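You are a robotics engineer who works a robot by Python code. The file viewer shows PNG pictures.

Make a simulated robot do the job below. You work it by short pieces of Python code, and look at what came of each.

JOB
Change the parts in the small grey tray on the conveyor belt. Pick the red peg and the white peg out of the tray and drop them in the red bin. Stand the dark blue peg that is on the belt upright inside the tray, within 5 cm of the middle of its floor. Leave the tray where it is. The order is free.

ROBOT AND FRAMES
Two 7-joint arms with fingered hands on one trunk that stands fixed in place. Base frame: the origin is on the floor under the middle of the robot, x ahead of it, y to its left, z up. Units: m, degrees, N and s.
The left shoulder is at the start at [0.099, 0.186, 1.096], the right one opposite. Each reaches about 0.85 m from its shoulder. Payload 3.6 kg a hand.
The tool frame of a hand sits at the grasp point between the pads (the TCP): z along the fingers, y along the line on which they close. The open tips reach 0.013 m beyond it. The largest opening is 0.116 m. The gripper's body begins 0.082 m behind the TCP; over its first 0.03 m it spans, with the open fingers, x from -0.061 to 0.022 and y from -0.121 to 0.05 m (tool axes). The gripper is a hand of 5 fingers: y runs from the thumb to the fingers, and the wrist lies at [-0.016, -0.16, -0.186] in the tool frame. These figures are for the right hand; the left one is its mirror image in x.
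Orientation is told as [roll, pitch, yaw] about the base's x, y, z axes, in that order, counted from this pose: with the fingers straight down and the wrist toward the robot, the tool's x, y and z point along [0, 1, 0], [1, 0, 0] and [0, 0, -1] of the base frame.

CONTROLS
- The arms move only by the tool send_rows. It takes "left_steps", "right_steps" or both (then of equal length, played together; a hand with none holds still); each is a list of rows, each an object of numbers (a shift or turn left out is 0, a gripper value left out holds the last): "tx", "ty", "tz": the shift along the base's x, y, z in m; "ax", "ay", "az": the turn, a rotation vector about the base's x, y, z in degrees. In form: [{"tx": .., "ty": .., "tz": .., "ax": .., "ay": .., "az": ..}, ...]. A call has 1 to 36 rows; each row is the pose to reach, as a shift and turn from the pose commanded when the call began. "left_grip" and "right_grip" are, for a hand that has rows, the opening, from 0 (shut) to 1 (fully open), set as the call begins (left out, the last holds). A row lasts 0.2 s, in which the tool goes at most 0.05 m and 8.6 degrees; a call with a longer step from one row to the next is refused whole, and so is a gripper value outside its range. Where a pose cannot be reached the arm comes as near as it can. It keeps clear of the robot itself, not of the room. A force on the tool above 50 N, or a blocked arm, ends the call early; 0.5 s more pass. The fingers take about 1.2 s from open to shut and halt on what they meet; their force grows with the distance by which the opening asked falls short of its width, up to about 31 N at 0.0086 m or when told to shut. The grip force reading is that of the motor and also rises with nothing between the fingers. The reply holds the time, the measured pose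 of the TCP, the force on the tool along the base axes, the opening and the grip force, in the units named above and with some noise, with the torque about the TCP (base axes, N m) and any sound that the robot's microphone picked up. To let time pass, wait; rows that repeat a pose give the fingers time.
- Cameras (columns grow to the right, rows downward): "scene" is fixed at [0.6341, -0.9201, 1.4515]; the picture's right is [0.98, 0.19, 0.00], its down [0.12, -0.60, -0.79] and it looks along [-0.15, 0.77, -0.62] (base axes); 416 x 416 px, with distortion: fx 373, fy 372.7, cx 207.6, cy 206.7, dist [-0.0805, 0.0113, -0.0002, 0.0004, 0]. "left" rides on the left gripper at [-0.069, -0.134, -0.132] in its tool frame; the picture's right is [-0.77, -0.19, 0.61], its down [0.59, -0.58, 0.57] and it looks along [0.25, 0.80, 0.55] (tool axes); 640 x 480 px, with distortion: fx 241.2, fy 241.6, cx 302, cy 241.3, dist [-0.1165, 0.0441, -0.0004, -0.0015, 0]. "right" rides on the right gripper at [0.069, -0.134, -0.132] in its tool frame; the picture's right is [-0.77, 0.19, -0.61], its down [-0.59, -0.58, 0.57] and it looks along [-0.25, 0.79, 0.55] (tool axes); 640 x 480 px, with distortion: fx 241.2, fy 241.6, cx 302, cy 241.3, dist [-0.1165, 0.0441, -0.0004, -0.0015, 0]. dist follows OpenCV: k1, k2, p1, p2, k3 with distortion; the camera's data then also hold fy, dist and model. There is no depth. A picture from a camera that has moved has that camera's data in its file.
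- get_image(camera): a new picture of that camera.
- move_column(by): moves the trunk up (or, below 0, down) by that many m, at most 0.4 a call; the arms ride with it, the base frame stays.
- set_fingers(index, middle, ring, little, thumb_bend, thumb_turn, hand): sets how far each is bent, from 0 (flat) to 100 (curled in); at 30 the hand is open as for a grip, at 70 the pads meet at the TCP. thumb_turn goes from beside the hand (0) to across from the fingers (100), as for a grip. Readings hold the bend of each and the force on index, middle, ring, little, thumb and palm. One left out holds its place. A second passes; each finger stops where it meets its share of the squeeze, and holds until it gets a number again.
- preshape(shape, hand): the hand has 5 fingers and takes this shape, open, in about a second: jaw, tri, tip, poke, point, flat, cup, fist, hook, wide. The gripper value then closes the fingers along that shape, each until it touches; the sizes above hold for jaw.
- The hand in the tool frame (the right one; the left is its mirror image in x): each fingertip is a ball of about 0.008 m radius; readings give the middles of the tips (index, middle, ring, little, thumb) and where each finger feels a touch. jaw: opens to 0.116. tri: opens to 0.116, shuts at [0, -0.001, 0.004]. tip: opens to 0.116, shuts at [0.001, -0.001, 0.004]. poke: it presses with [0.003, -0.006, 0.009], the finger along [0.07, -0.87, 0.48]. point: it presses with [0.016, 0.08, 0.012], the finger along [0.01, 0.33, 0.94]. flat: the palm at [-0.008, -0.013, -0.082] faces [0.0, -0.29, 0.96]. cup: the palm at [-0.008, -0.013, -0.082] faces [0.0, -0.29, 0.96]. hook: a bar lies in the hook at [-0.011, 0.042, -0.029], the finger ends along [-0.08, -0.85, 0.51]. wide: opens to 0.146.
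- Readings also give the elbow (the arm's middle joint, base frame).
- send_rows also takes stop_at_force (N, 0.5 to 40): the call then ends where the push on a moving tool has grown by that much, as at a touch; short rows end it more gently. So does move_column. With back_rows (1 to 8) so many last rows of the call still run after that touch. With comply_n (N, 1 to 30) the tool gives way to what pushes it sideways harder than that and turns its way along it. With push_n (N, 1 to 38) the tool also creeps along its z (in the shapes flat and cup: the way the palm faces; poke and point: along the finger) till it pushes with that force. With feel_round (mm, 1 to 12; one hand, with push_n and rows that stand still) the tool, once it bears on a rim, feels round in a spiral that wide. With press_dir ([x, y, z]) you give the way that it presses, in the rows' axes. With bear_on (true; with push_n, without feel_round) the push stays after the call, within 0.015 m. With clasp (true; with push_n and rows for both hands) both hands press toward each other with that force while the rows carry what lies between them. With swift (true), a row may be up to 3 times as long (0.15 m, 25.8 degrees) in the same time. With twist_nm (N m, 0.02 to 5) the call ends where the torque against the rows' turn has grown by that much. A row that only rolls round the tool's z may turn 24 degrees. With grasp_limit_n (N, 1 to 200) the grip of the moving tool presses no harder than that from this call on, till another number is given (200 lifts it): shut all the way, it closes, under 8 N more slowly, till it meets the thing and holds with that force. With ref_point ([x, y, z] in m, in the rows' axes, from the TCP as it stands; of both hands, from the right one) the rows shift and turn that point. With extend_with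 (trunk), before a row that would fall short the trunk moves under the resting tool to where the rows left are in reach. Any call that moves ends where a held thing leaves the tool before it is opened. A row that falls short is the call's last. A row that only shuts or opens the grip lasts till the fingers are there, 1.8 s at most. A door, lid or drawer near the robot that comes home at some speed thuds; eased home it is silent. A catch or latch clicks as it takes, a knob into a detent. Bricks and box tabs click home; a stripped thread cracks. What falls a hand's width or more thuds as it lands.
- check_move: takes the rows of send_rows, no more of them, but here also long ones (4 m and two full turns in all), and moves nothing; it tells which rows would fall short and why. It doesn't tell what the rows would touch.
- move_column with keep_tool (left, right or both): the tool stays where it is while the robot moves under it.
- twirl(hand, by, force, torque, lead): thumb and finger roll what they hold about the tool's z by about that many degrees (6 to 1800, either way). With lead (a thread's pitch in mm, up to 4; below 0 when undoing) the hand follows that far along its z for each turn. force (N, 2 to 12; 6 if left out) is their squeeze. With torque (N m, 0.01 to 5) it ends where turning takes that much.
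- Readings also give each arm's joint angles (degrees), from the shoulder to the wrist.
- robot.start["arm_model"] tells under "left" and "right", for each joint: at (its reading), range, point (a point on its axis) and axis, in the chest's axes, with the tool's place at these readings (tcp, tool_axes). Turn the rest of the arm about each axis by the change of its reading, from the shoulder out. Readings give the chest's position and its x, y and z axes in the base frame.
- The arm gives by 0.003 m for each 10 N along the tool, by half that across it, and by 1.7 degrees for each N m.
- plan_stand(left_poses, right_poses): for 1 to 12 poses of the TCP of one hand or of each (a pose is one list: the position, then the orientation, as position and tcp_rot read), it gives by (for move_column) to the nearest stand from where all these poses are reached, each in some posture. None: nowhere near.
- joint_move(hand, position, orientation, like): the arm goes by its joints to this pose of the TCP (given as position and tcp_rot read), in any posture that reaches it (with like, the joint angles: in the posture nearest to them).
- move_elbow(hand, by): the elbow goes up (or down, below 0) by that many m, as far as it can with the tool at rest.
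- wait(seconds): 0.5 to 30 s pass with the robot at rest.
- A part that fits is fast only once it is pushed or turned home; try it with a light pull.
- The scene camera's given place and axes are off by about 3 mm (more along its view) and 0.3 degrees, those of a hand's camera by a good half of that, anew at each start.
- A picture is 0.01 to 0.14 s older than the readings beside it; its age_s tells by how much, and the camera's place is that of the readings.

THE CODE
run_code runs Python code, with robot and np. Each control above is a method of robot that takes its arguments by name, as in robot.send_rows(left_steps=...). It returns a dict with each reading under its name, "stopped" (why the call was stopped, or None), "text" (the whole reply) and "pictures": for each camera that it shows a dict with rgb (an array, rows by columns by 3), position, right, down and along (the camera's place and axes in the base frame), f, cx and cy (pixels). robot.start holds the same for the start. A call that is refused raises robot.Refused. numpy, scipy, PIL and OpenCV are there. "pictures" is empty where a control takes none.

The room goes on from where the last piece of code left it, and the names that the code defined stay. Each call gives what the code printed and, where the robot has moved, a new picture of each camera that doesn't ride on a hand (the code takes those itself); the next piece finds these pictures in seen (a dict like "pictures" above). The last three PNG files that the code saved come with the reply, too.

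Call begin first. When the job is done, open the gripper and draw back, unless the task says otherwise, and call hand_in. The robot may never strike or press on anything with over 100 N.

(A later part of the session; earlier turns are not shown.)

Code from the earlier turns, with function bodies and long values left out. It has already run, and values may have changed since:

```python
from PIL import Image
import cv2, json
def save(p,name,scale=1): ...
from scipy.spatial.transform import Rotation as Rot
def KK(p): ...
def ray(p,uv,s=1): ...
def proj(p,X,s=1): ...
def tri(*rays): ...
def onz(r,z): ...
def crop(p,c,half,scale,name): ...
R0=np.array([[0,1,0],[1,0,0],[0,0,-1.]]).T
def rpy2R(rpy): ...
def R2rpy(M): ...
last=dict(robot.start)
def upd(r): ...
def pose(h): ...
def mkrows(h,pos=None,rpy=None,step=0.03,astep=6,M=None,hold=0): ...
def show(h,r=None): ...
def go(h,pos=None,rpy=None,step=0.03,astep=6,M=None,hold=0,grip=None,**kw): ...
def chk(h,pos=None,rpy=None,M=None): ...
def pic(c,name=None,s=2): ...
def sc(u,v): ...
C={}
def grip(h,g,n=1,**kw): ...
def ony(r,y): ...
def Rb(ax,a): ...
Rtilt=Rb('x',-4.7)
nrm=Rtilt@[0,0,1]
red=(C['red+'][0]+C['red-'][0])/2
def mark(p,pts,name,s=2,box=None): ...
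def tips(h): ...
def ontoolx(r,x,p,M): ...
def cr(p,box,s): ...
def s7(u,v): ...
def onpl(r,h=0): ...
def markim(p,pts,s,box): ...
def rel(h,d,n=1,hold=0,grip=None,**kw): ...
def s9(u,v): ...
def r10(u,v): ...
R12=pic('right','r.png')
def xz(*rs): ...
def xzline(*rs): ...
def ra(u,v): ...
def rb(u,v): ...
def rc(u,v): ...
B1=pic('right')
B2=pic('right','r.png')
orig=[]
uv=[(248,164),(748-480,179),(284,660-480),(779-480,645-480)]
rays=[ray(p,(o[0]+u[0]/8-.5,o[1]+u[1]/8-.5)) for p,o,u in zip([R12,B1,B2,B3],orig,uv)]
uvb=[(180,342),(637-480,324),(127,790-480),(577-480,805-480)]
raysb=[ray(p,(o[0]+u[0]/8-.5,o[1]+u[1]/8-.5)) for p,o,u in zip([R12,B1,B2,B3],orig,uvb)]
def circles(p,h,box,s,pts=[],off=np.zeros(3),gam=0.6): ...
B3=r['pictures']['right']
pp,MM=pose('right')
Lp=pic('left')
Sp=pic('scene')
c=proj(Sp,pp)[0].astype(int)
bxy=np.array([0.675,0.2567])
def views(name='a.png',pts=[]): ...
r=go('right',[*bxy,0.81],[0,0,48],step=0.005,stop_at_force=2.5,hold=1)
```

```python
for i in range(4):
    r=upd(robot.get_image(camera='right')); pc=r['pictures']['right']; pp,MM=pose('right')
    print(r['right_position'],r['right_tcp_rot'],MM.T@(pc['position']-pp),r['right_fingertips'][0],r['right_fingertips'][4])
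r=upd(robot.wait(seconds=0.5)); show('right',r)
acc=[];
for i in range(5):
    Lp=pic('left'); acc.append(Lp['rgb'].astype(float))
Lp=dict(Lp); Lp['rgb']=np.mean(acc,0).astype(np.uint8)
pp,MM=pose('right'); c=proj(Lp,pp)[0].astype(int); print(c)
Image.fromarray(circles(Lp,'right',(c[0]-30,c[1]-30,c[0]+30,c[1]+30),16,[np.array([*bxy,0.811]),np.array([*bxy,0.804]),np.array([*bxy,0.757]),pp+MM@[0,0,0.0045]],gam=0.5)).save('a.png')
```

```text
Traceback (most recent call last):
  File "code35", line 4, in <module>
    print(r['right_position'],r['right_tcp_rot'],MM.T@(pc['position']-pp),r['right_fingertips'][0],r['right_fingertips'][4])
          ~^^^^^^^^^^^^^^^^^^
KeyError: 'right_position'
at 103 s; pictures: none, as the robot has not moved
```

```python
def campose():
    pc=pic('right')
    Ct=np.array([[-0.77,0.19,-0.61],[-0.59,-0.58,0.57],[-0.25,0.79,0.55]])
    return pc
for i in range(4):
    r=upd(robot.wait(seconds=0.5)); pc=pic('right'); pp,MM=pose('right')
    print(r['right_position'],r['right_tcp_rot'],pc['position'],MM.T@(pc['position']-pp),r['right_fingertips'][0],r['right_fingertips'][4])
acc=[];
for i in range(5):
    Lp=pic('left'); acc.append(Lp['rgb'].astype(float))
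Lp=dict(Lp); Lp['rgb']=np.mean(acc,0).astype(np.uint8)
pp,MM=pose('right'); c=proj(Lp,pp)[0].astype(int); print(c)
Image.fromarray(circles(Lp,'right',(c[0]-30,c[1]-30,c[0]+30,c[1]+30),16,[np.array([*bxy,0.811]),np.array([*bxy,0.804]),np.array([*bxy,0.757]),pp+MM@[0,0,0.0045]],gam=0.5)).save('a.png')
```

```text
[0.6731, 0.2554, 0.8091] [0.0, 0.4, 48.4] [0.5352 0.202  0.9435] [ 0.0677 -0.1324 -0.1335] [0.01, 0.0315, 0.0051] [0.0002, -0.0332, 0.0046]
[0.6731, 0.2553, 0.8091] [0.0, 0.4, 48.4] [0.5352 0.202  0.9435] [ 0.0677 -0.1323 -0.1335] [0.01, 0.0315, 0.0051] [0.0002, -0.0332, 0.0046]
[0.6731, 0.2553, 0.8091] [0.0, 0.4, 48.4] [0.5352 0.202  0.9435] [ 0.0677 -0.1323 -0.1335] [0.01, 0.0315, 0.0051] [0.0002, -0.0332, 0.0046]
[0.6731, 0.2554, 0.8091] [0.0, 0.4, 48.4] [0.5352 0.202  0.9435] [ 0.0677 -0.1324 -0.1335] [0.01, 0.0315, 0.0051] [0.0002, -0.0332, 0.0046]
[446 282]
at 105 s; pictures: scene, a.png
```

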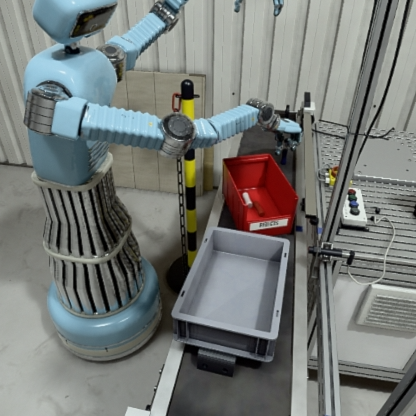

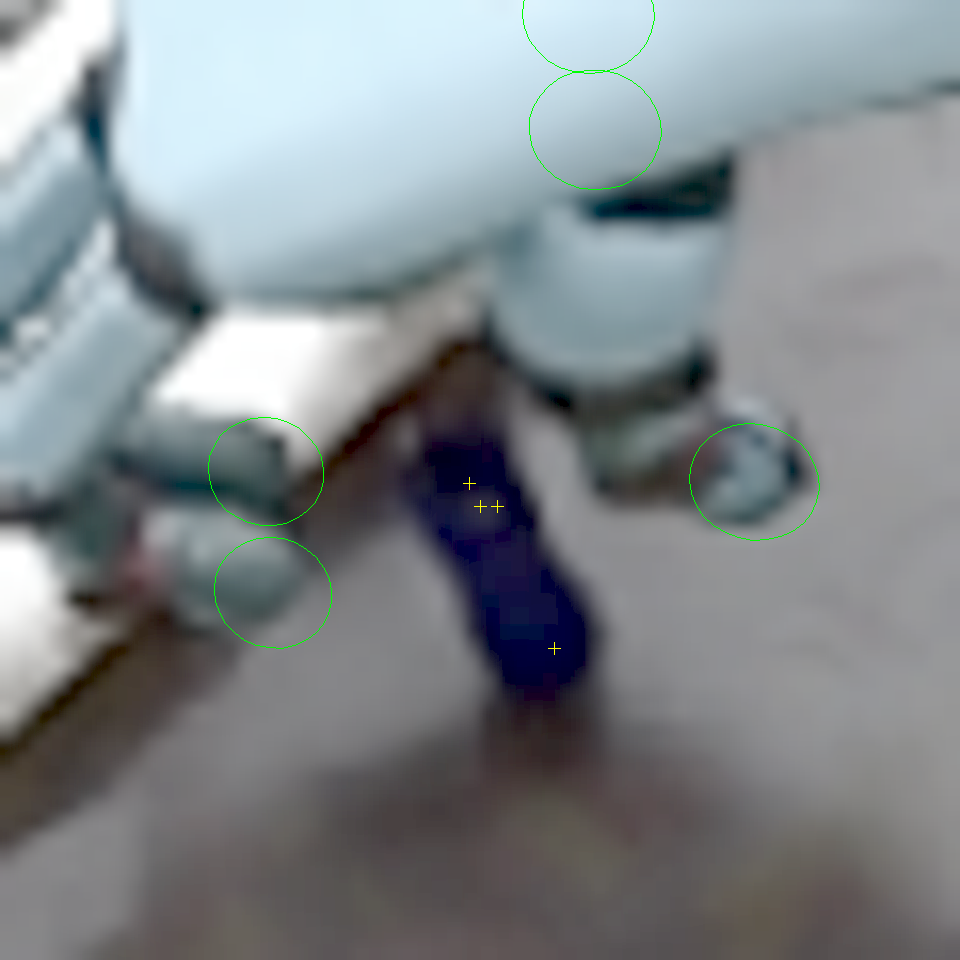

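```python
pp,MM=pose('right')
rel('right',MM[:,1]*0.002+np.array([0,0,-0.001]),n=1,hold=2)
r=grip('right',0.24,3); show('right',r); print(r['right_fingertips'])
def views(name='a.png',pts=[]):
    Rp=pic('right'); pp,MM=pose('right')
    a=circles(Rp,'right',(225,235,325,335),6,pts,off=np.array([0.002,0,0]))
    Lp=pic('left'); c=proj(Lp,pp)[0].astype(int)
    b=circles(Lp,'right',(c[0]-30,c[1]-30,c[0]+30,c[1]+30),10,pts,gam=0.5)
    Sp=pic('scene'); c=proj(Sp,pp)[0].astype(int)
    cc=circles(Sp,'right',(c[0]-25,c[1]-25,c[0]+25,c[1]+25),12,pts)
    Image.fromarray(np.hstack([a,b,cc])).save(name); return Rp,Lp,Sp
V0=views('a.png',[np.array([*bxy,0.811]),np.array([*bxy,0.757])])
```

```text
right t 106.2 stop None pos [0.6749, 0.2584, 0.8082] rot [0.0, 0.4, 48.4] F [-0.2, 0.6, 1.2] gap 0.0498 gf 0.1 ff [0.0, 0.1, 0.0, 0.1, 0.1, 0.0] q [85.9, 0.0, -49.4, 40.1, 54.1, -44.4, 3.2] elb [0.3798, -0.0823, 1.0026]
   > right joints allow a turn about the tool's z of: [40.0, 0.0]
right t 107.8 stop None pos [0.6748, 0.2584, 0.8082] rot [0.0, 0.4, 48.4] F [-0.6, 0.2, -0.1] gap 0.0282 gf 0.1 ff [0.1, 0.0, 0.0, 0.0, 0.0, 0.1] q [85.9, 0.0, -49.4, 40.1, 54.1, -44.4, 3.2] elb [0.3798, -0.0823, 1.0026]
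   > right joints allow a turn about the tool's z of: [40.0, 0.0]
[[0.0105, 0.0208, 0.004], [-0.0092, 0.0217, 0.0042], [-0.0264, -0.0271, -0.0508], [-0.037, -0.029, -0.0602], [-0.0002, -0.023, 0.0039]]
at 108 s; pictures: scene, a.png
```

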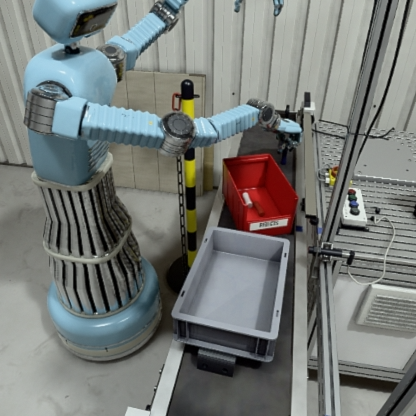

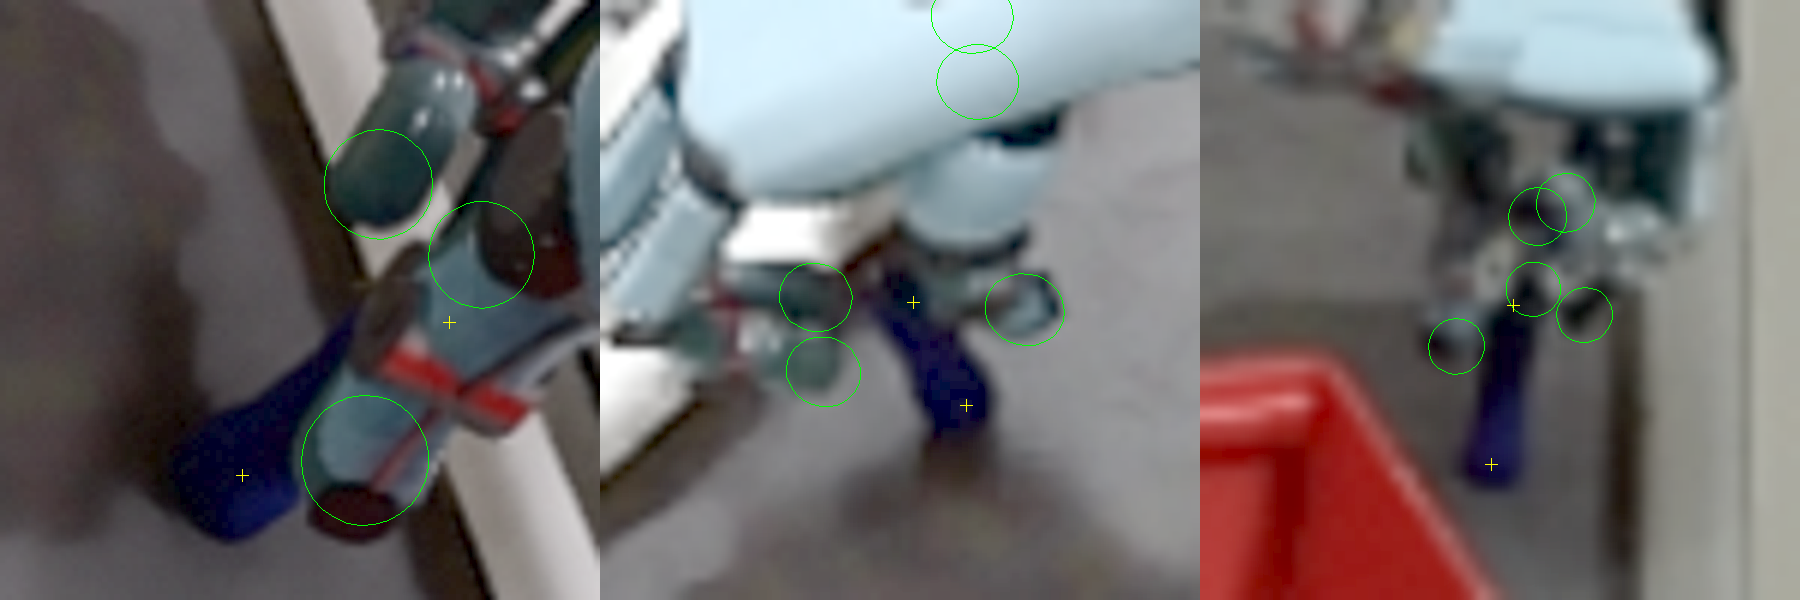

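```python
Rp,Lp,Sp=V0
pp,MM=pose('right')
print(crop(Rp,(295,290),45,11,'a.png'))
for x in [0.008,0.011,0.014]:
    print(x,'IP',ontoolx(ray(Rp,(225+385/6-.5,235+310/6-.5)),x,pp,MM))
print('cap',ontoolx(ray(Rp,(225+350/6-.5,235+512/6-.5)),0.002,pp,MM))
c=proj(Sp,pp)[0].astype(int)
rs=ray(Sp,(c[0]-25+(1490-1200)/12-.5,c[1]-25+270/12-.5))
for x in [-0.008,-0.011]: print('IP scene',ontoolx(rs,x,pp,MM))
```

```text
(250, 245)
0.008 IP [ 0.008  -0.0051 -0.0018]
0.011 IP [ 0.011  -0.0116 -0.0084]
0.014 IP [ 0.014 -0.018 -0.015]
cap [ 0.002  -0.0314  0.0034]
IP scene [-0.008  -0.0222 -0.0244]
IP scene [-0.011  -0.0258 -0.0268]
at 108 s; pictures: a.png
```

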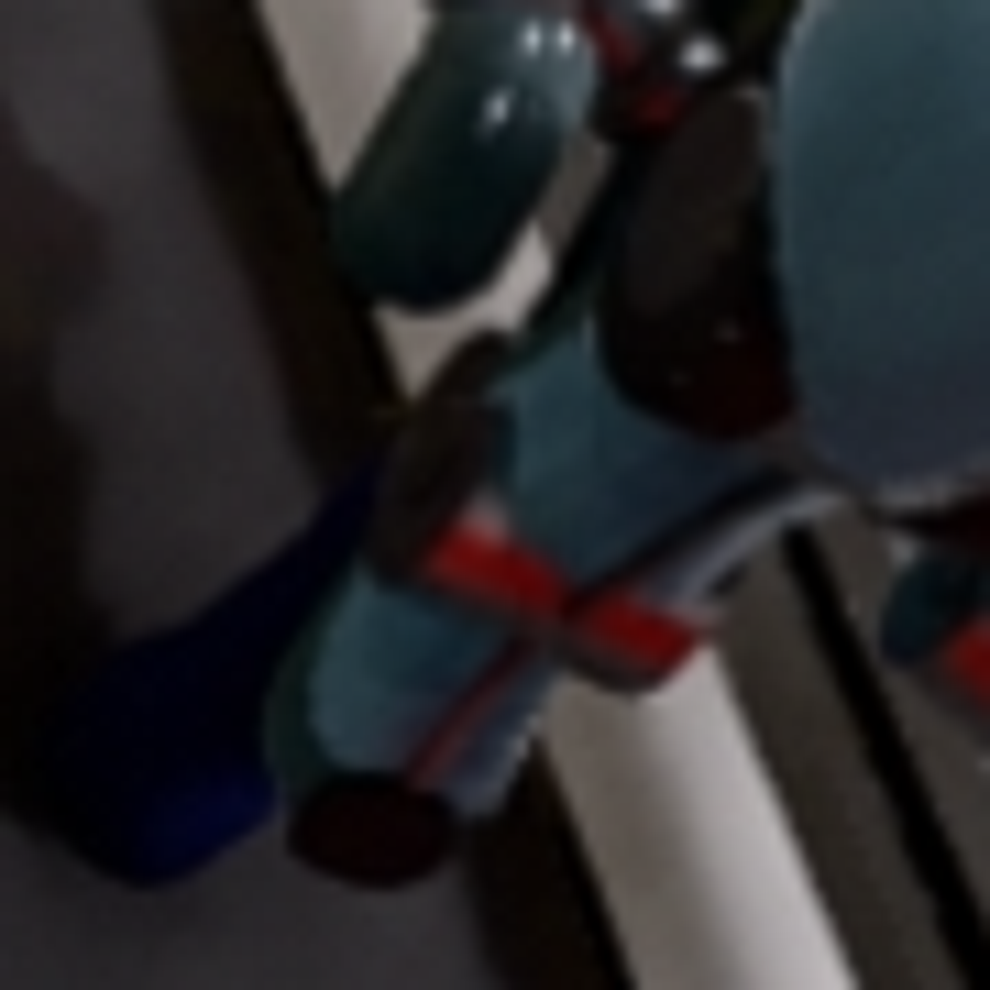

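```python
pp,MM=pose('right')
rel('right',-MM[:,1]*0.003+np.array([0,0,0.001]),n=1,hold=2)
pts=[np.array([*bxy,0.811]),np.array([*bxy,0.757])]
r=grip('right',0.2,3,grasp_limit_n=4); show('right',r); print(r['right_fingertips'])
V1=views('a.png',pts)
r=grip('right',0.165,3); show('right',r); print(r['right_fingertips'])
V2=views('b.png',pts)
```

```text
right t 108.5 stop None pos [0.6726, 0.256, 0.8101] rot [0.0, 0.4, 48.4] F [-0.1, 0.5, -0.6] gap 0.0271 gf 0.1 ff [0.1, 0.0, 0.0, 0.0, 0.0, 0.0] q [85.2, 1.1, -49.6, 42.4, 53.4, -45.2, 4.5] elb [0.3795, -0.0849, 0.9996]
   > right joints allow a turn about the tool's z of: [40.0, 0.0]
right t 109.5 stop None pos [0.6726, 0.256, 0.8103] rot [0.0, 0.4, 48.4] F [0.5, -0.5, 0.9] gap 0.0237 gf 0.0 ff [0.0, 0.0, 0.0, 0.0, 0.1, 0.0] q [85.2, 1.0, -49.6, 42.4, 53.4, -45.2, 4.4] elb [0.3795, -0.0849, 0.9996]
   > right joints allow a turn about the tool's z of: [40.0, 0.0]
[[0.0101, 0.0203, 0.0051], [-0.0096, 0.0198, 0.0049], [-0.0253, -0.0267, -0.0512], [-0.0359, -0.029, -0.0599], [0.0002, -0.0195, 0.005]]
right t 110.5 stop None pos [0.6727, 0.2559, 0.8103] rot [0.0, 0.4, 48.4] F [-0.4, 0.8, -0.8] gap 0.0207 gf 0.0 ff [0.0, 0.1, 0.0, 0.0, 0.1, 0.0] q [85.2, 1.0, -49.6, 42.4, 53.4, -45.2, 4.4] elb [0.3795, -0.0849, 0.9996]
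   > right joints allow a turn about the tool's z of: [40.0, 0.0]
[[0.0103, 0.0169, 0.0052], [-0.0088, 0.0171, 0.0049], [-0.0253, -0.0267, -0.0512], [-0.0366, -0.0286, -0.0604], [-0.0007, -0.0183, 0.0047]]
at 111 s; pictures: scene, a.png, b.png
```

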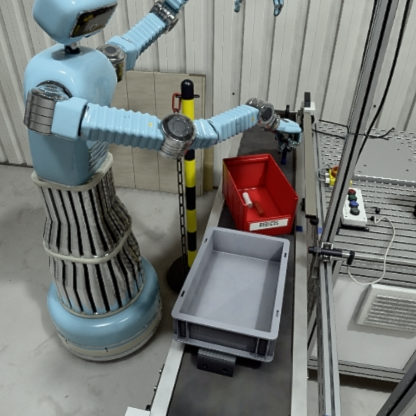

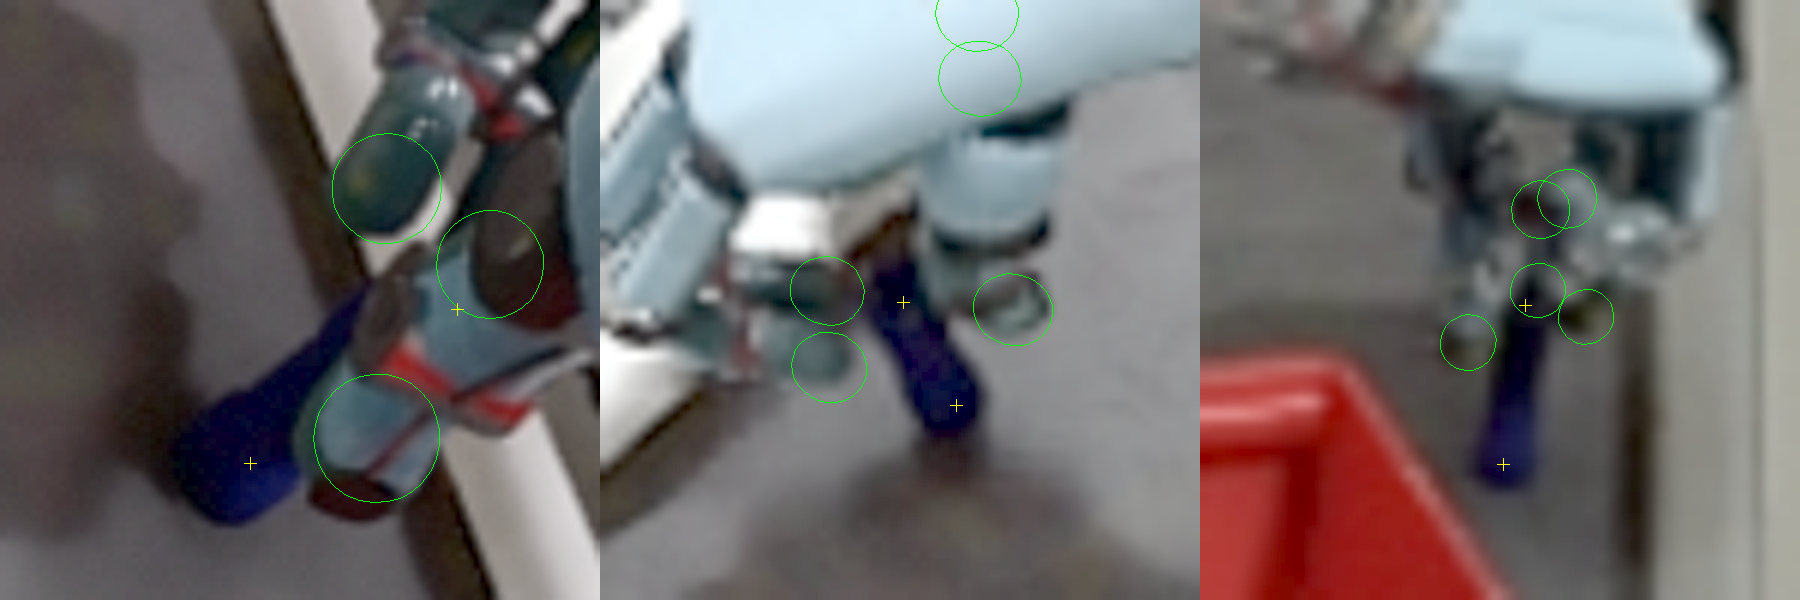

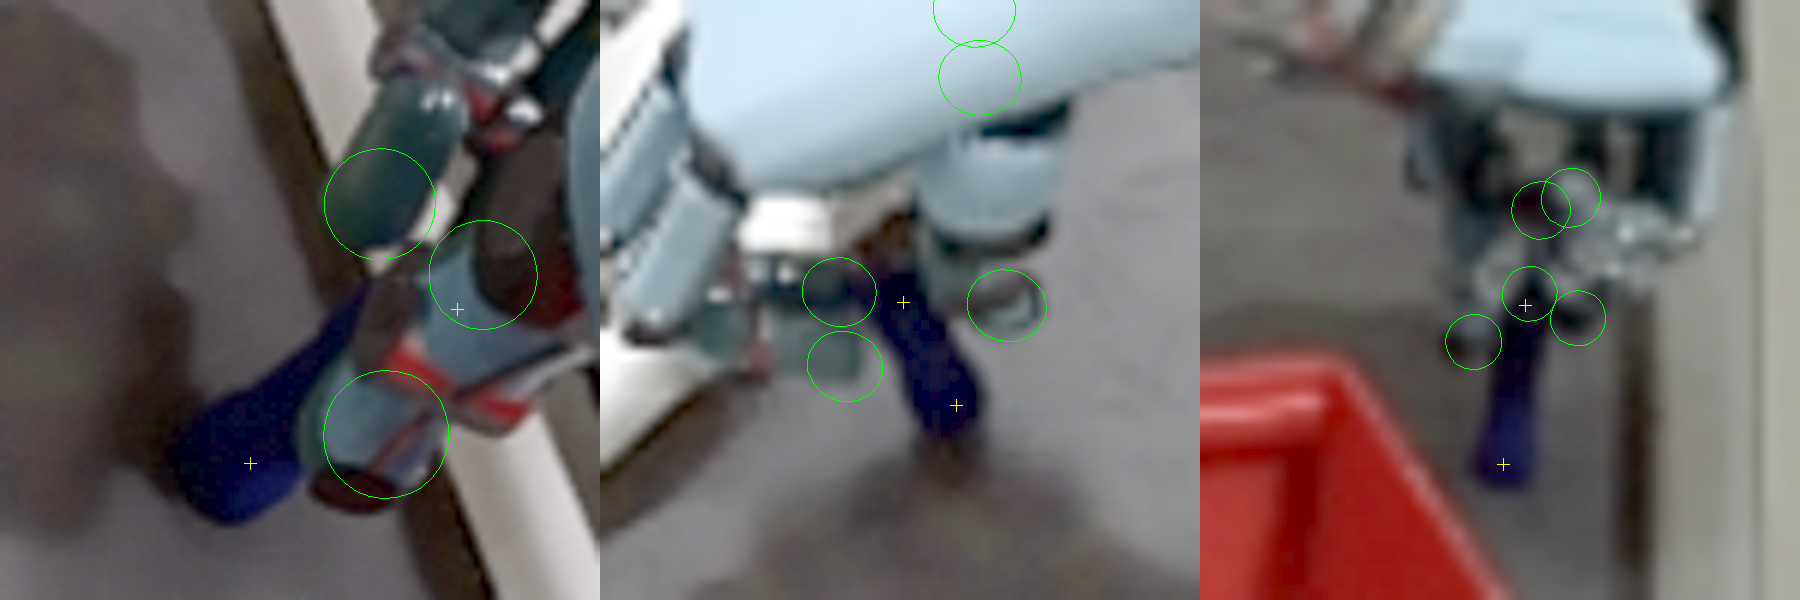

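```python
r=grip('right',0.0,3,grasp_limit_n=4); show('right',r)
r=upd(robot.wait(seconds=0.6)); show('right',r); print(r['right_fingertips']); print([ (k,v) for k,v in r.items() if 'touch' in k or 'feel' in k])
V3=views('a.png',pts)
```

```text
right t 111.8 stop None pos [0.6727, 0.256, 0.8104] rot [0.0, 0.4, 48.4] F [-0.1, 0.1, 0.7] gap 0.0064 gf 2.9 ff [2.0, 3.4, 0.0, 0.1, 4.9, 0.0] q [85.2, 1.0, -49.6, 42.4, 53.4, -45.2, 4.4] elb [0.3795, -0.0849, 0.9996]
   > right joints allow a turn about the tool's z of: [40.0, 0.0]
right t 112.4 stop None pos [0.6727, 0.2559, 0.8103] rot [0.0, 0.4, 48.4] F [0.0, -0.5, 0.4] gap 0.0067 gf 2.9 ff [2.5, 3.9, 0.0, 0.0, 5.5, 0.0] q [85.2, 1.0, -49.6, 42.4, 53.4, -45.2, 4.4] elb [0.3795, -0.0849, 0.9996]
[[0.0096, 0.0124, 0.0045], [-0.0087, 0.0169, 0.0051], [-0.0253, -0.0273, -0.0582], [-0.0366, -0.0286, -0.0657], [0.0004, -0.0117, 0.0036]]
[('right_touch', [[0.0053, 0.0087, 0.0043], [-0.0059, 0.0103, 0.0041], None, None, [0.0009, -0.0058, 0.0042]])]
at 112 s; pictures: scene, a.png
```

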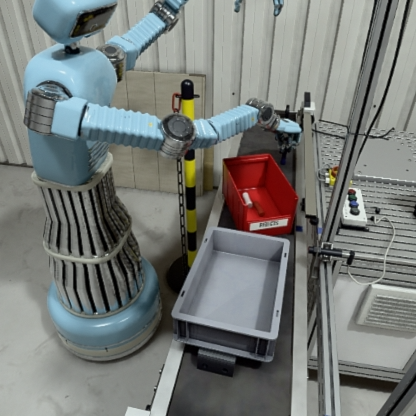

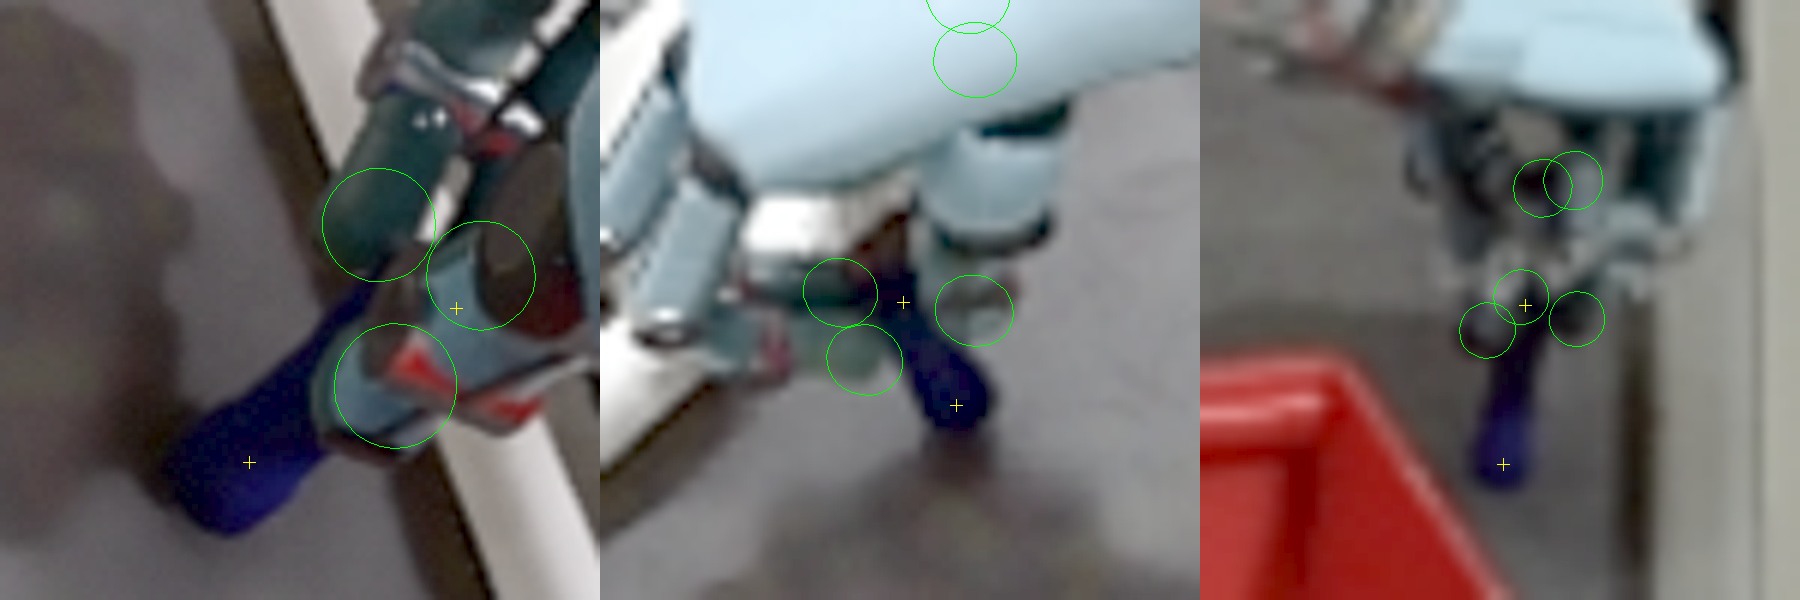

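```python
rel('right',[0,0,0.03],n=6,hold=1)
print(last['right_touch'],last['right_fingertips'])
pp,MM=pose('right')
V4=views('a.png',[pp+MM@[0,0.002,-0.001],pp+MM@[0,0.002,0.053]])
```

```text
right t 114.0 stop None pos [0.6732, 0.2574, 0.8386] rot [0.0, 0.4, 48.4] F [-0.4, 0.2, -0.4] gap 0.0072 gf 2.5 ff [2.6, 3.8, 0.0, 0.0, 5.4, 0.0] q [87.2, 2.4, -48.5, 45.2, 53.4, -48.7, 6.1] elb [0.3886, -0.0863, 1.0087]
   > right joints allow a turn about the tool's z of: [40.0, -10.0]
[[0.0049, 0.0088, 0.0039], [-0.0056, 0.0108, 0.0051], None, None, [-0.0001, -0.0049, 0.0038]] [[0.0096, 0.0124, 0.0045], [-0.0087, 0.0169, 0.0051], [-0.0253, -0.0273, -0.0582], [-0.0366, -0.0286, -0.0657], [0.0004, -0.0117, 0.0036]]
at 114 s; pictures: scene, a.png
```

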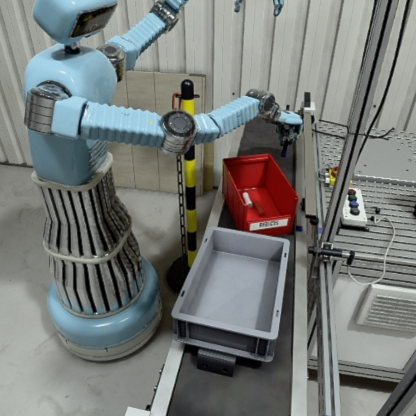

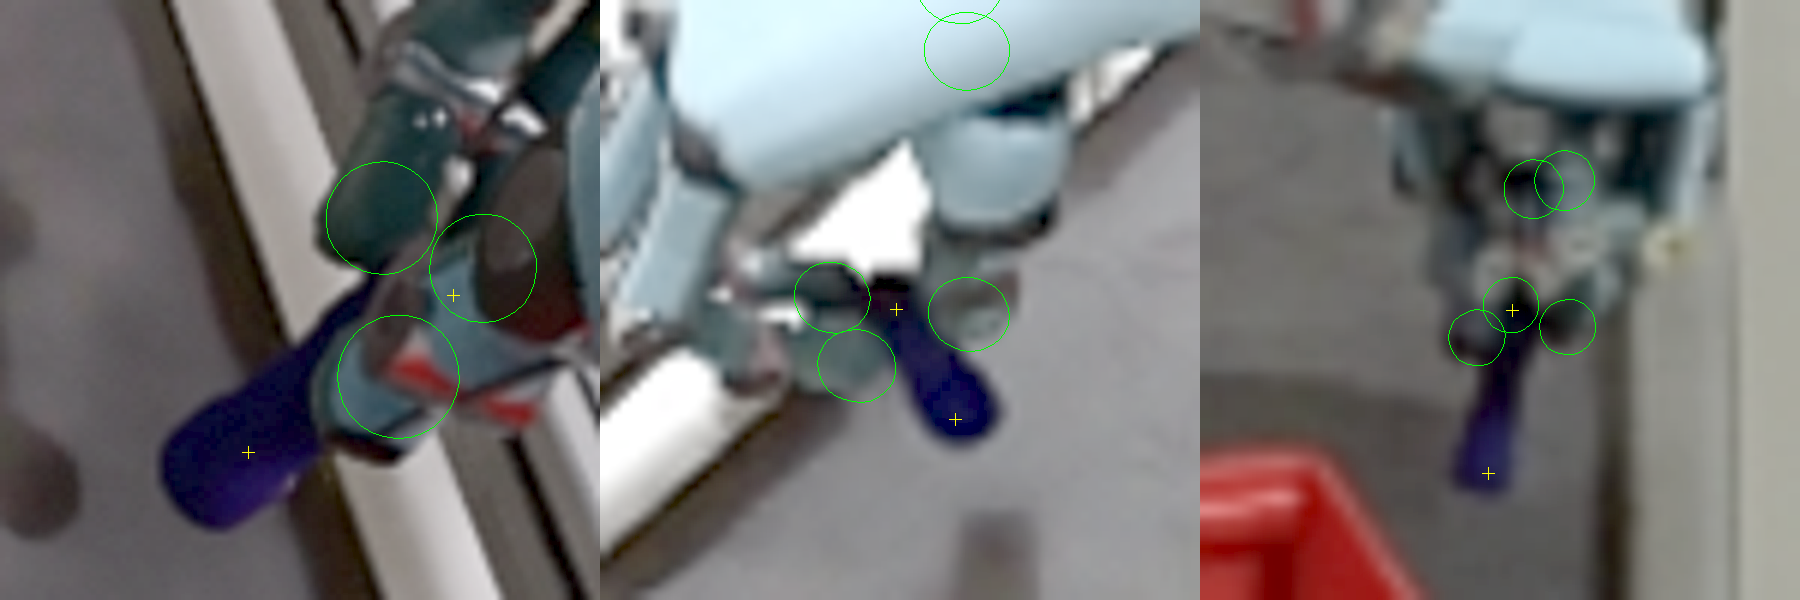

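```python
go('right',[0.665,0.24,0.92],[0,0,47],step=0.015)
go('right',[0.64,0.17,0.99],[0,0,40],step=0.015,astep=3)
print(last['right_touch'])
go('right',[0.60,-0.10,0.99],[0,0,15],step=0.02,astep=3)
print(last['right_touch'])
go('right',[0.591,-0.383,0.96],[0,0,-3],step=0.02,astep=3,hold=2)
print(last['right_touch'],last['right_fingertips'])
pp,MM=pose('right')
Sp=pic('scene'); c=proj(Sp,pp)[0].astype(int)
Rp=pic('right','r.png')
Image.fromarray(circles(Sp,'right',(c[0]-30,c[1]-25,c[0]+30,c[1]+35),15,[pp+MM@[-0.001,0.0025,0.004],pp+MM@[-0.001,0.0025,0.053]])).save('a.png')
```

```text
right t 115.7 stop None pos [0.6653, 0.2393, 0.9209] rot [0.1, -0.4, 46.7] F [0.9, 0.8, 0.0] gap 0.0073 gf 2.9 ff [2.7, 3.8, 0.0, 0.0, 5.4, 0.1] q [90.4, 9.0, -45.6, 58.4, 52.2, -59.3, 14.1] elb [0.4009, -0.1158, 1.0407]
   > right joints allow a turn about the tool's z of: [50.0, -20.0]
right t 117.5 stop None pos [0.6395, 0.1703, 0.9891] rot [-0.1, -0.1, 40.3] F [-0.3, 0.5, 0.0] gap 0.0072 gf 2.8 ff [2.4, 4.4, 0.0, 0.1, 5.6, 0.1] q [90.4, 21.5, -43.4, 79.9, 51.8, -73.3, 27.8] elb [0.4128, -0.1828, 1.0557]
   > right joints allow a turn about the tool's z of: [70.0, -50.0]
[[0.0057, 0.0096, 0.0036], [-0.0049, 0.0113, 0.0058], None, None, [-0.0005, -0.0046, 0.0046]]
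right t 120.8 stop None pos [0.5983, -0.1011, 0.9915] rot [0.2, 0.2, 15.1] F [-1.2, 0.0, -0.5] gap 0.0073 gf 2.7 ff [1.6, 4.0, 0.0, 0.0, 4.7, 0.1] q [69.3, 55.9, -28.9, 116.7, 53.5, -87.6, 45.4] elb [0.3363, -0.3843, 1.0369]
   > right joints allow a turn about the tool's z of: [120.0, -100.0]
[[0.005, 0.0084, 0.0039], [-0.0048, 0.0106, 0.0048], None, None, [0.0001, -0.0047, 0.0043]]
right t 125.0 stop None pos [0.5921, -0.3818, 0.9591] rot [-0.3, -0.1, -3.2] F [0.4, 0.2, -0.2] gap 0.0066 gf 3.2 ff [2.1, 4.6, 0.1, 0.0, 5.5, 0.0] q [31.5, 83.6, -2.4, 107.5, 64.8, -66.5, 32.6] elb [0.178, -0.4928, 1.057]
   > right joints allow a turn about the tool's z of: [130.0, -80.0]
[[0.0052, 0.0087, 0.0037], [-0.0049, 0.011, 0.006], None, None, [0.0001, -0.0055, 0.0042]] [[0.0104, 0.0126, 0.0051], [-0.0087, 0.0169, 0.0051], [-0.025, -0.0258, -0.06], [-0.0376, -0.0279, -0.0664], [0.0004, -0.0117, 0.0036]]
at 125 s; pictures: scene, r.png, a.png
```

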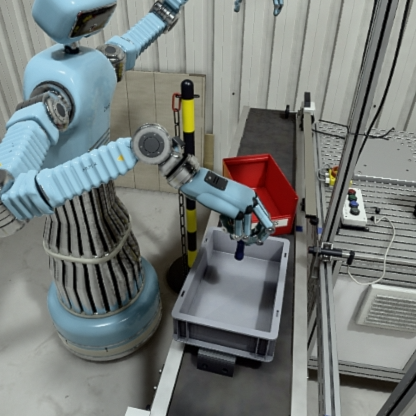

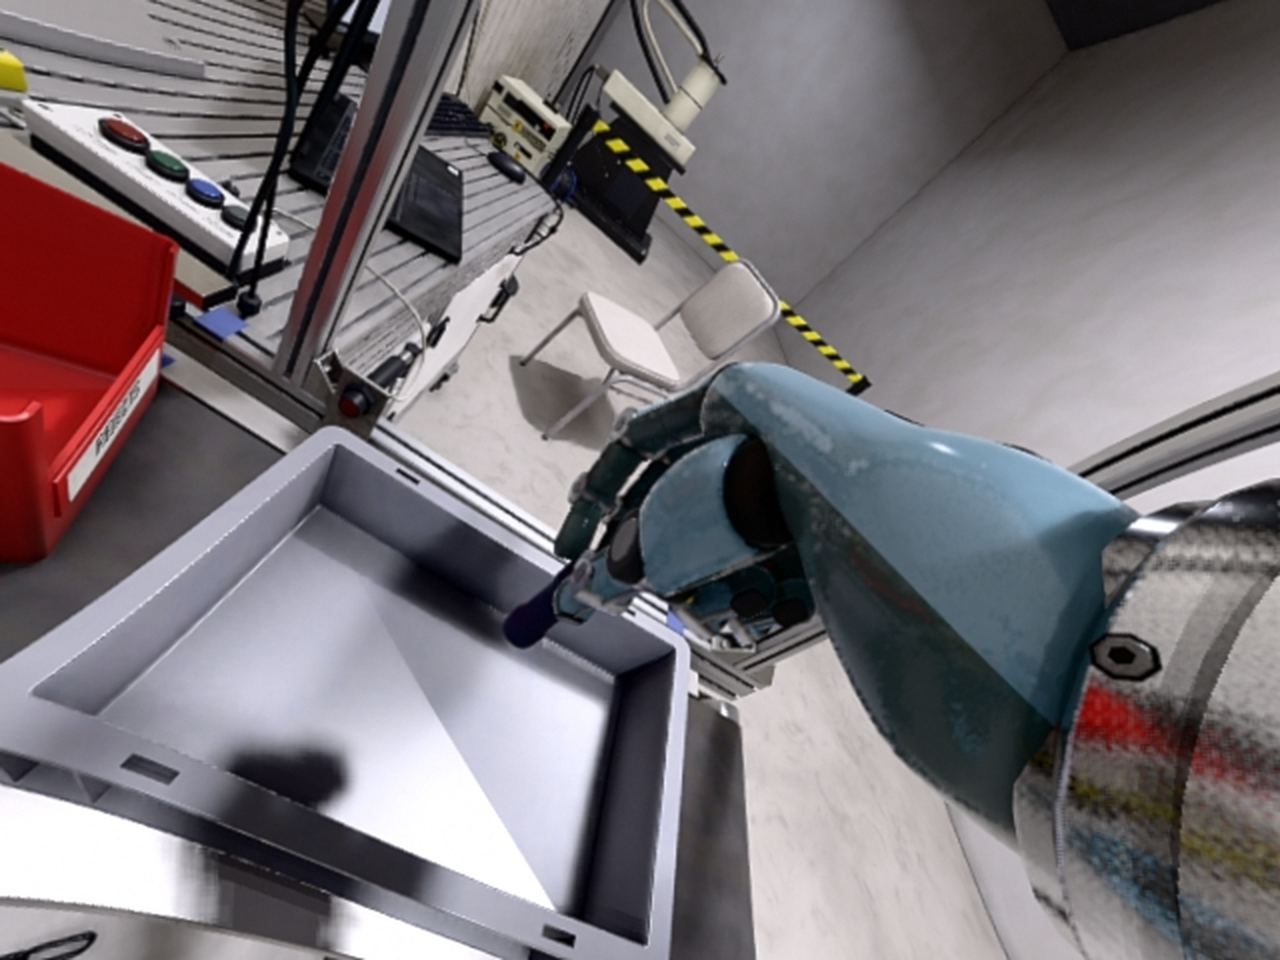

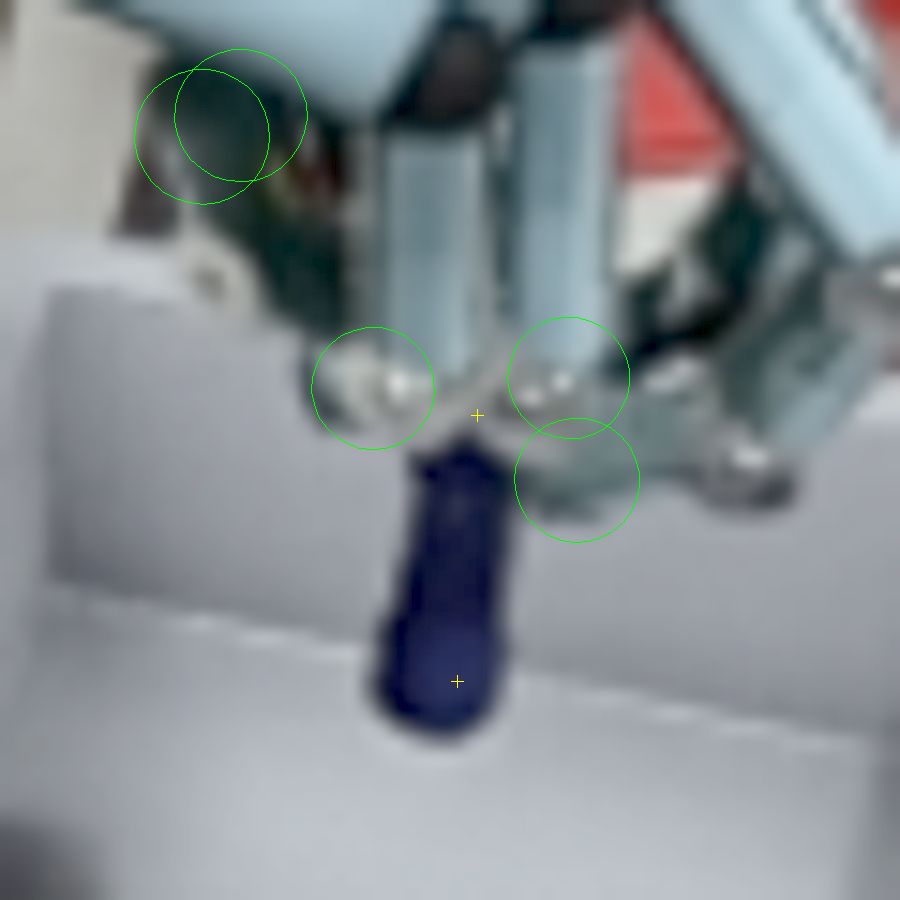

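```python
rimc=np.mean([C[k][0] for k in ['rim+y-x','rim+y+x','rim-y+x','rim-y-x']],0)
fc=rimc-nrm*((rimc-red)@nrm+0.0095); print('floor centre',fc)
a=np.array([0.035,-0.049,1.]); a/=np.linalg.norm(a)
Rc=Rot.align_vectors([[0,0,1]],[a])[0].as_matrix()
Mp=Rtilt@Rb('z',-3)@R0@Rc
print(Mp@a,-nrm,R2rpy(Mp))
bot=np.array([-0.001,0.0025,0.004])+a*0.050
place=fc-np.array([0.002,0,0])-Mp@bot
print(place)
chk('right',place,M=Mp)
go('right',place+nrm*0.05,M=Mp,step=0.015,astep=2)
go('right',place+nrm*0.012,M=Mp,step=0.006,stop_at_force=2.5,hold=1)
def v2(name):
    pp,MM=pose('right'); 
    pts=[pp+MM@[-0.001,0.0025,0.004],pp+MM@bot,fc]
    Sp=pic('scene'); c=proj(Sp,pp)[0].astype(int); Rp=pic('right')
    Image.fromarray(np.hstack([circles(Sp,'right',(c[0]-30,c[1]-25,c[0]+30,c[1]+35),12,pts),circles(Rp,'right',(210,240,330,360),6,pts)])).save(name)
    return Sp,Rp
v2('a.png'); print(last['right_touch'])
```

```text
floor centre [ 0.5911 -0.3835  0.7836]
[ 0.     -0.0819 -0.9966] [-0.     -0.0819 -0.9966] [-6.7049 -3.0358 -2.7114]
[ 0.5864 -0.3778  0.8371]
every row is in reach
right fingertips at the last pose, as now bent (base frame): [[0.601, -0.37, 0.832], [0.603, -0.389, 0.834], [0.557, -0.396, 0.898], [0.554, -0.407, 0.907], [0.575, -0.379, 0.833]]
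right t 126.4 stop None pos [0.5865, -0.3746, 0.8874] rot [-6.5, -2.7, -2.8] F [0.3, -0.6, -0.2] gap 0.0067 gf 2.9 ff [2.1, 4.6, 0.0, 0.0, 5.5, 0.0] q [23.9, 78.8, -6.5, 114.4, 46.9, -61.9, 38.8] elb [0.1612, -0.4893, 1.0231]
   > right joints allow a turn about the tool's z of: [140.0, -90.0]
right t 128.3 stop None pos [0.587, -0.3769, 0.8482] rot [-6.9, -3.2, -2.8] F [-0.2, -0.2, -1.0] gap 0.0067 gf 3.5 ff [2.1, 4.6, 0.0, 0.1, 5.4, 0.0] q [20.8, 75.2, -8.4, 113.5, 40.8, -58.4, 39.5] elb [0.1579, -0.4868, 0.9982]
   > right joints allow a turn about the tool's z of: [60.0, -20.0]
[[0.0052, 0.0097, 0.0042], [-0.0048, 0.0116, 0.0058], None, None, [0.0001, -0.0053, 0.0045]]
at 128 s; pictures: scene, a.png
```

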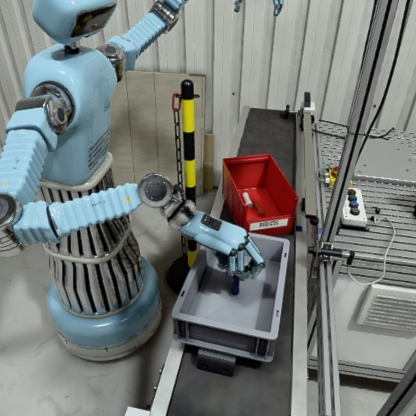

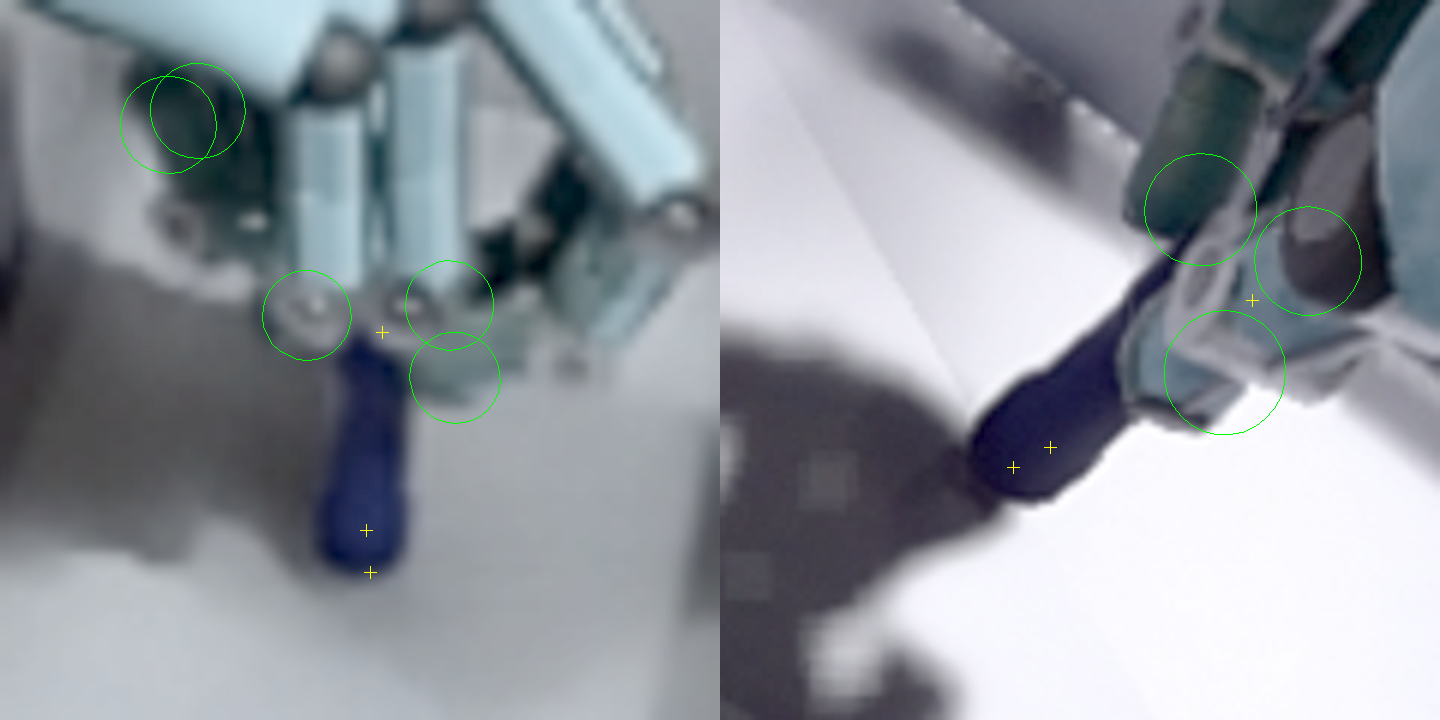

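```python
r=rel('right',-nrm*0.007,n=5,stop_at_force=2,hold=1)
if not r['stopped']:
    r=rel('right',-nrm*0.009,n=18,stop_at_force=1.8,hold=2)
print('h',(pose('right')[0]-place)@nrm)
r=upd(robot.wait(seconds=1.0)); show('right',r); print(last['right_touch'])
v2('a.png');
```

```text
right t 129.7 stop None pos [0.587, -0.3759, 0.8425] rot [-6.9, -3.2, -2.8] F [-0.2, 0.3, -0.3] gap 0.0067 gf 2.5 ff [2.1, 4.5, 0.0, 0.1, 5.4, 0.1] q [20.5, 74.5, -8.7, 113.3, 39.9, -57.9, 39.5] elb [0.156, -0.4857, 0.9936]
   > right joints allow a turn about the tool's z of: [60.0, -20.0]
right t 130.9 stop stopped in row 4 (right hand): the force on the tool changed by as much as was asked; the commanded pose now lies on the row's line, as far along as the tool got pos [0.5876, -0.3763, 0.8415] rot [-6.9, -3.2, -2.8] F [0.1, 0.4, 0.8] gap 0.0069 gf 3.2 ff [2.2, 4.7, 0.0, 0.0, 5.6, 0.0] q [20.5, 74.5, -8.8, 113.1, 39.9, -57.8, 39.4] elb [0.1552, -0.4849, 0.9936]
   > right joints allow a turn about the tool's z of: [60.0, -20.0]
   > stopped in row 4 (right hand): the force on the tool changed by as much as was asked; the commanded pose now lies on the row's line, as far along as the tool got
h 0.0045008297881159905
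right t 131.9 stop None pos [0.5861, -0.3783, 0.8432] rot [-6.9, -3.3, -2.8] F [0.4, 0.1, 1.1] gap 0.0069 gf 2.2 ff [2.1, 4.9, 0.0, 0.1, 5.5, 0.1] q [20.3, 74.5, -8.6, 113.3, 39.9, -57.7, 39.5] elb [0.1544, -0.4846, 0.999]
[[0.0051, 0.0093, 0.0043], [-0.0049, 0.0113, 0.007], None, None, [0.0008, -0.0052, 0.0043]]
at 132 s; pictures: scene, a.png
```

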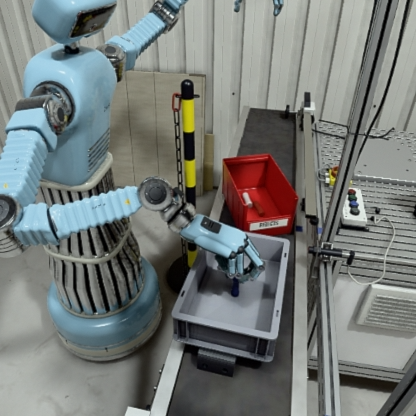

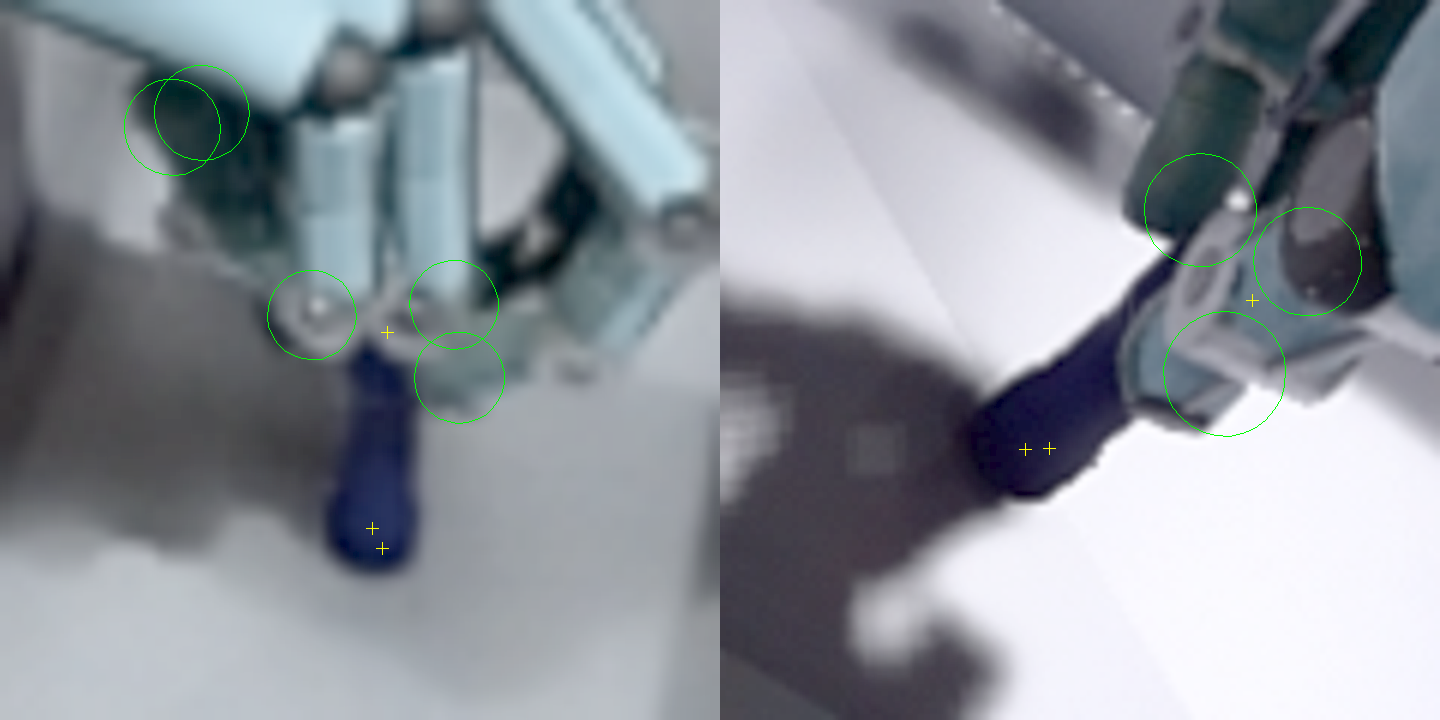

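```python
r=rel('right',-nrm*0.001,n=2,hold=4)
r=upd(robot.wait(seconds=1.0)); show('right',r); print(last['right_touch'],last['right_fingertips'])
print('h',(pose('right')[0]-place)@nrm)
v2('a.png');
```

```text
right t 133.1 stop None pos [0.5863, -0.3781, 0.8428] rot [-6.9, -3.3, -2.8] F [0.5, 0.2, 2.9] gap 0.0067 gf 4.2 ff [2.5, 5.0, 0.1, 0.0, 5.6, 0.0] q [20.4, 74.4, -8.7, 113.2, 39.8, -57.7, 39.5] elb [0.1551, -0.4857, 0.9948]
   > right joints allow a turn about the tool's z of: [60.0, -20.0]
right t 134.1 stop None pos [0.5863, -0.3782, 0.8427] rot [-6.9, -3.3, -2.8] F [-0.5, 0.5, 2.5] gap 0.0068 gf 3.5 ff [2.3, 5.4, 0.0, 0.1, 6.3, 0.0] q [20.4, 74.4, -8.7, 113.2, 39.8, -57.7, 39.5] elb [0.1551, -0.4857, 0.9948]
[[0.0057, 0.009, 0.0044], [-0.0049, 0.0112, 0.0057], None, None, [-0.001, -0.006, 0.004]] [[0.0102, 0.0119, 0.0039], [-0.0087, 0.0169, 0.0051], [-0.0258, -0.0255, -0.06], [-0.0382, -0.0277, -0.0683], [-0.0012, -0.0118, 0.0042]]
h 0.005541111485900539
at 134 s; pictures: scene, a.png
```

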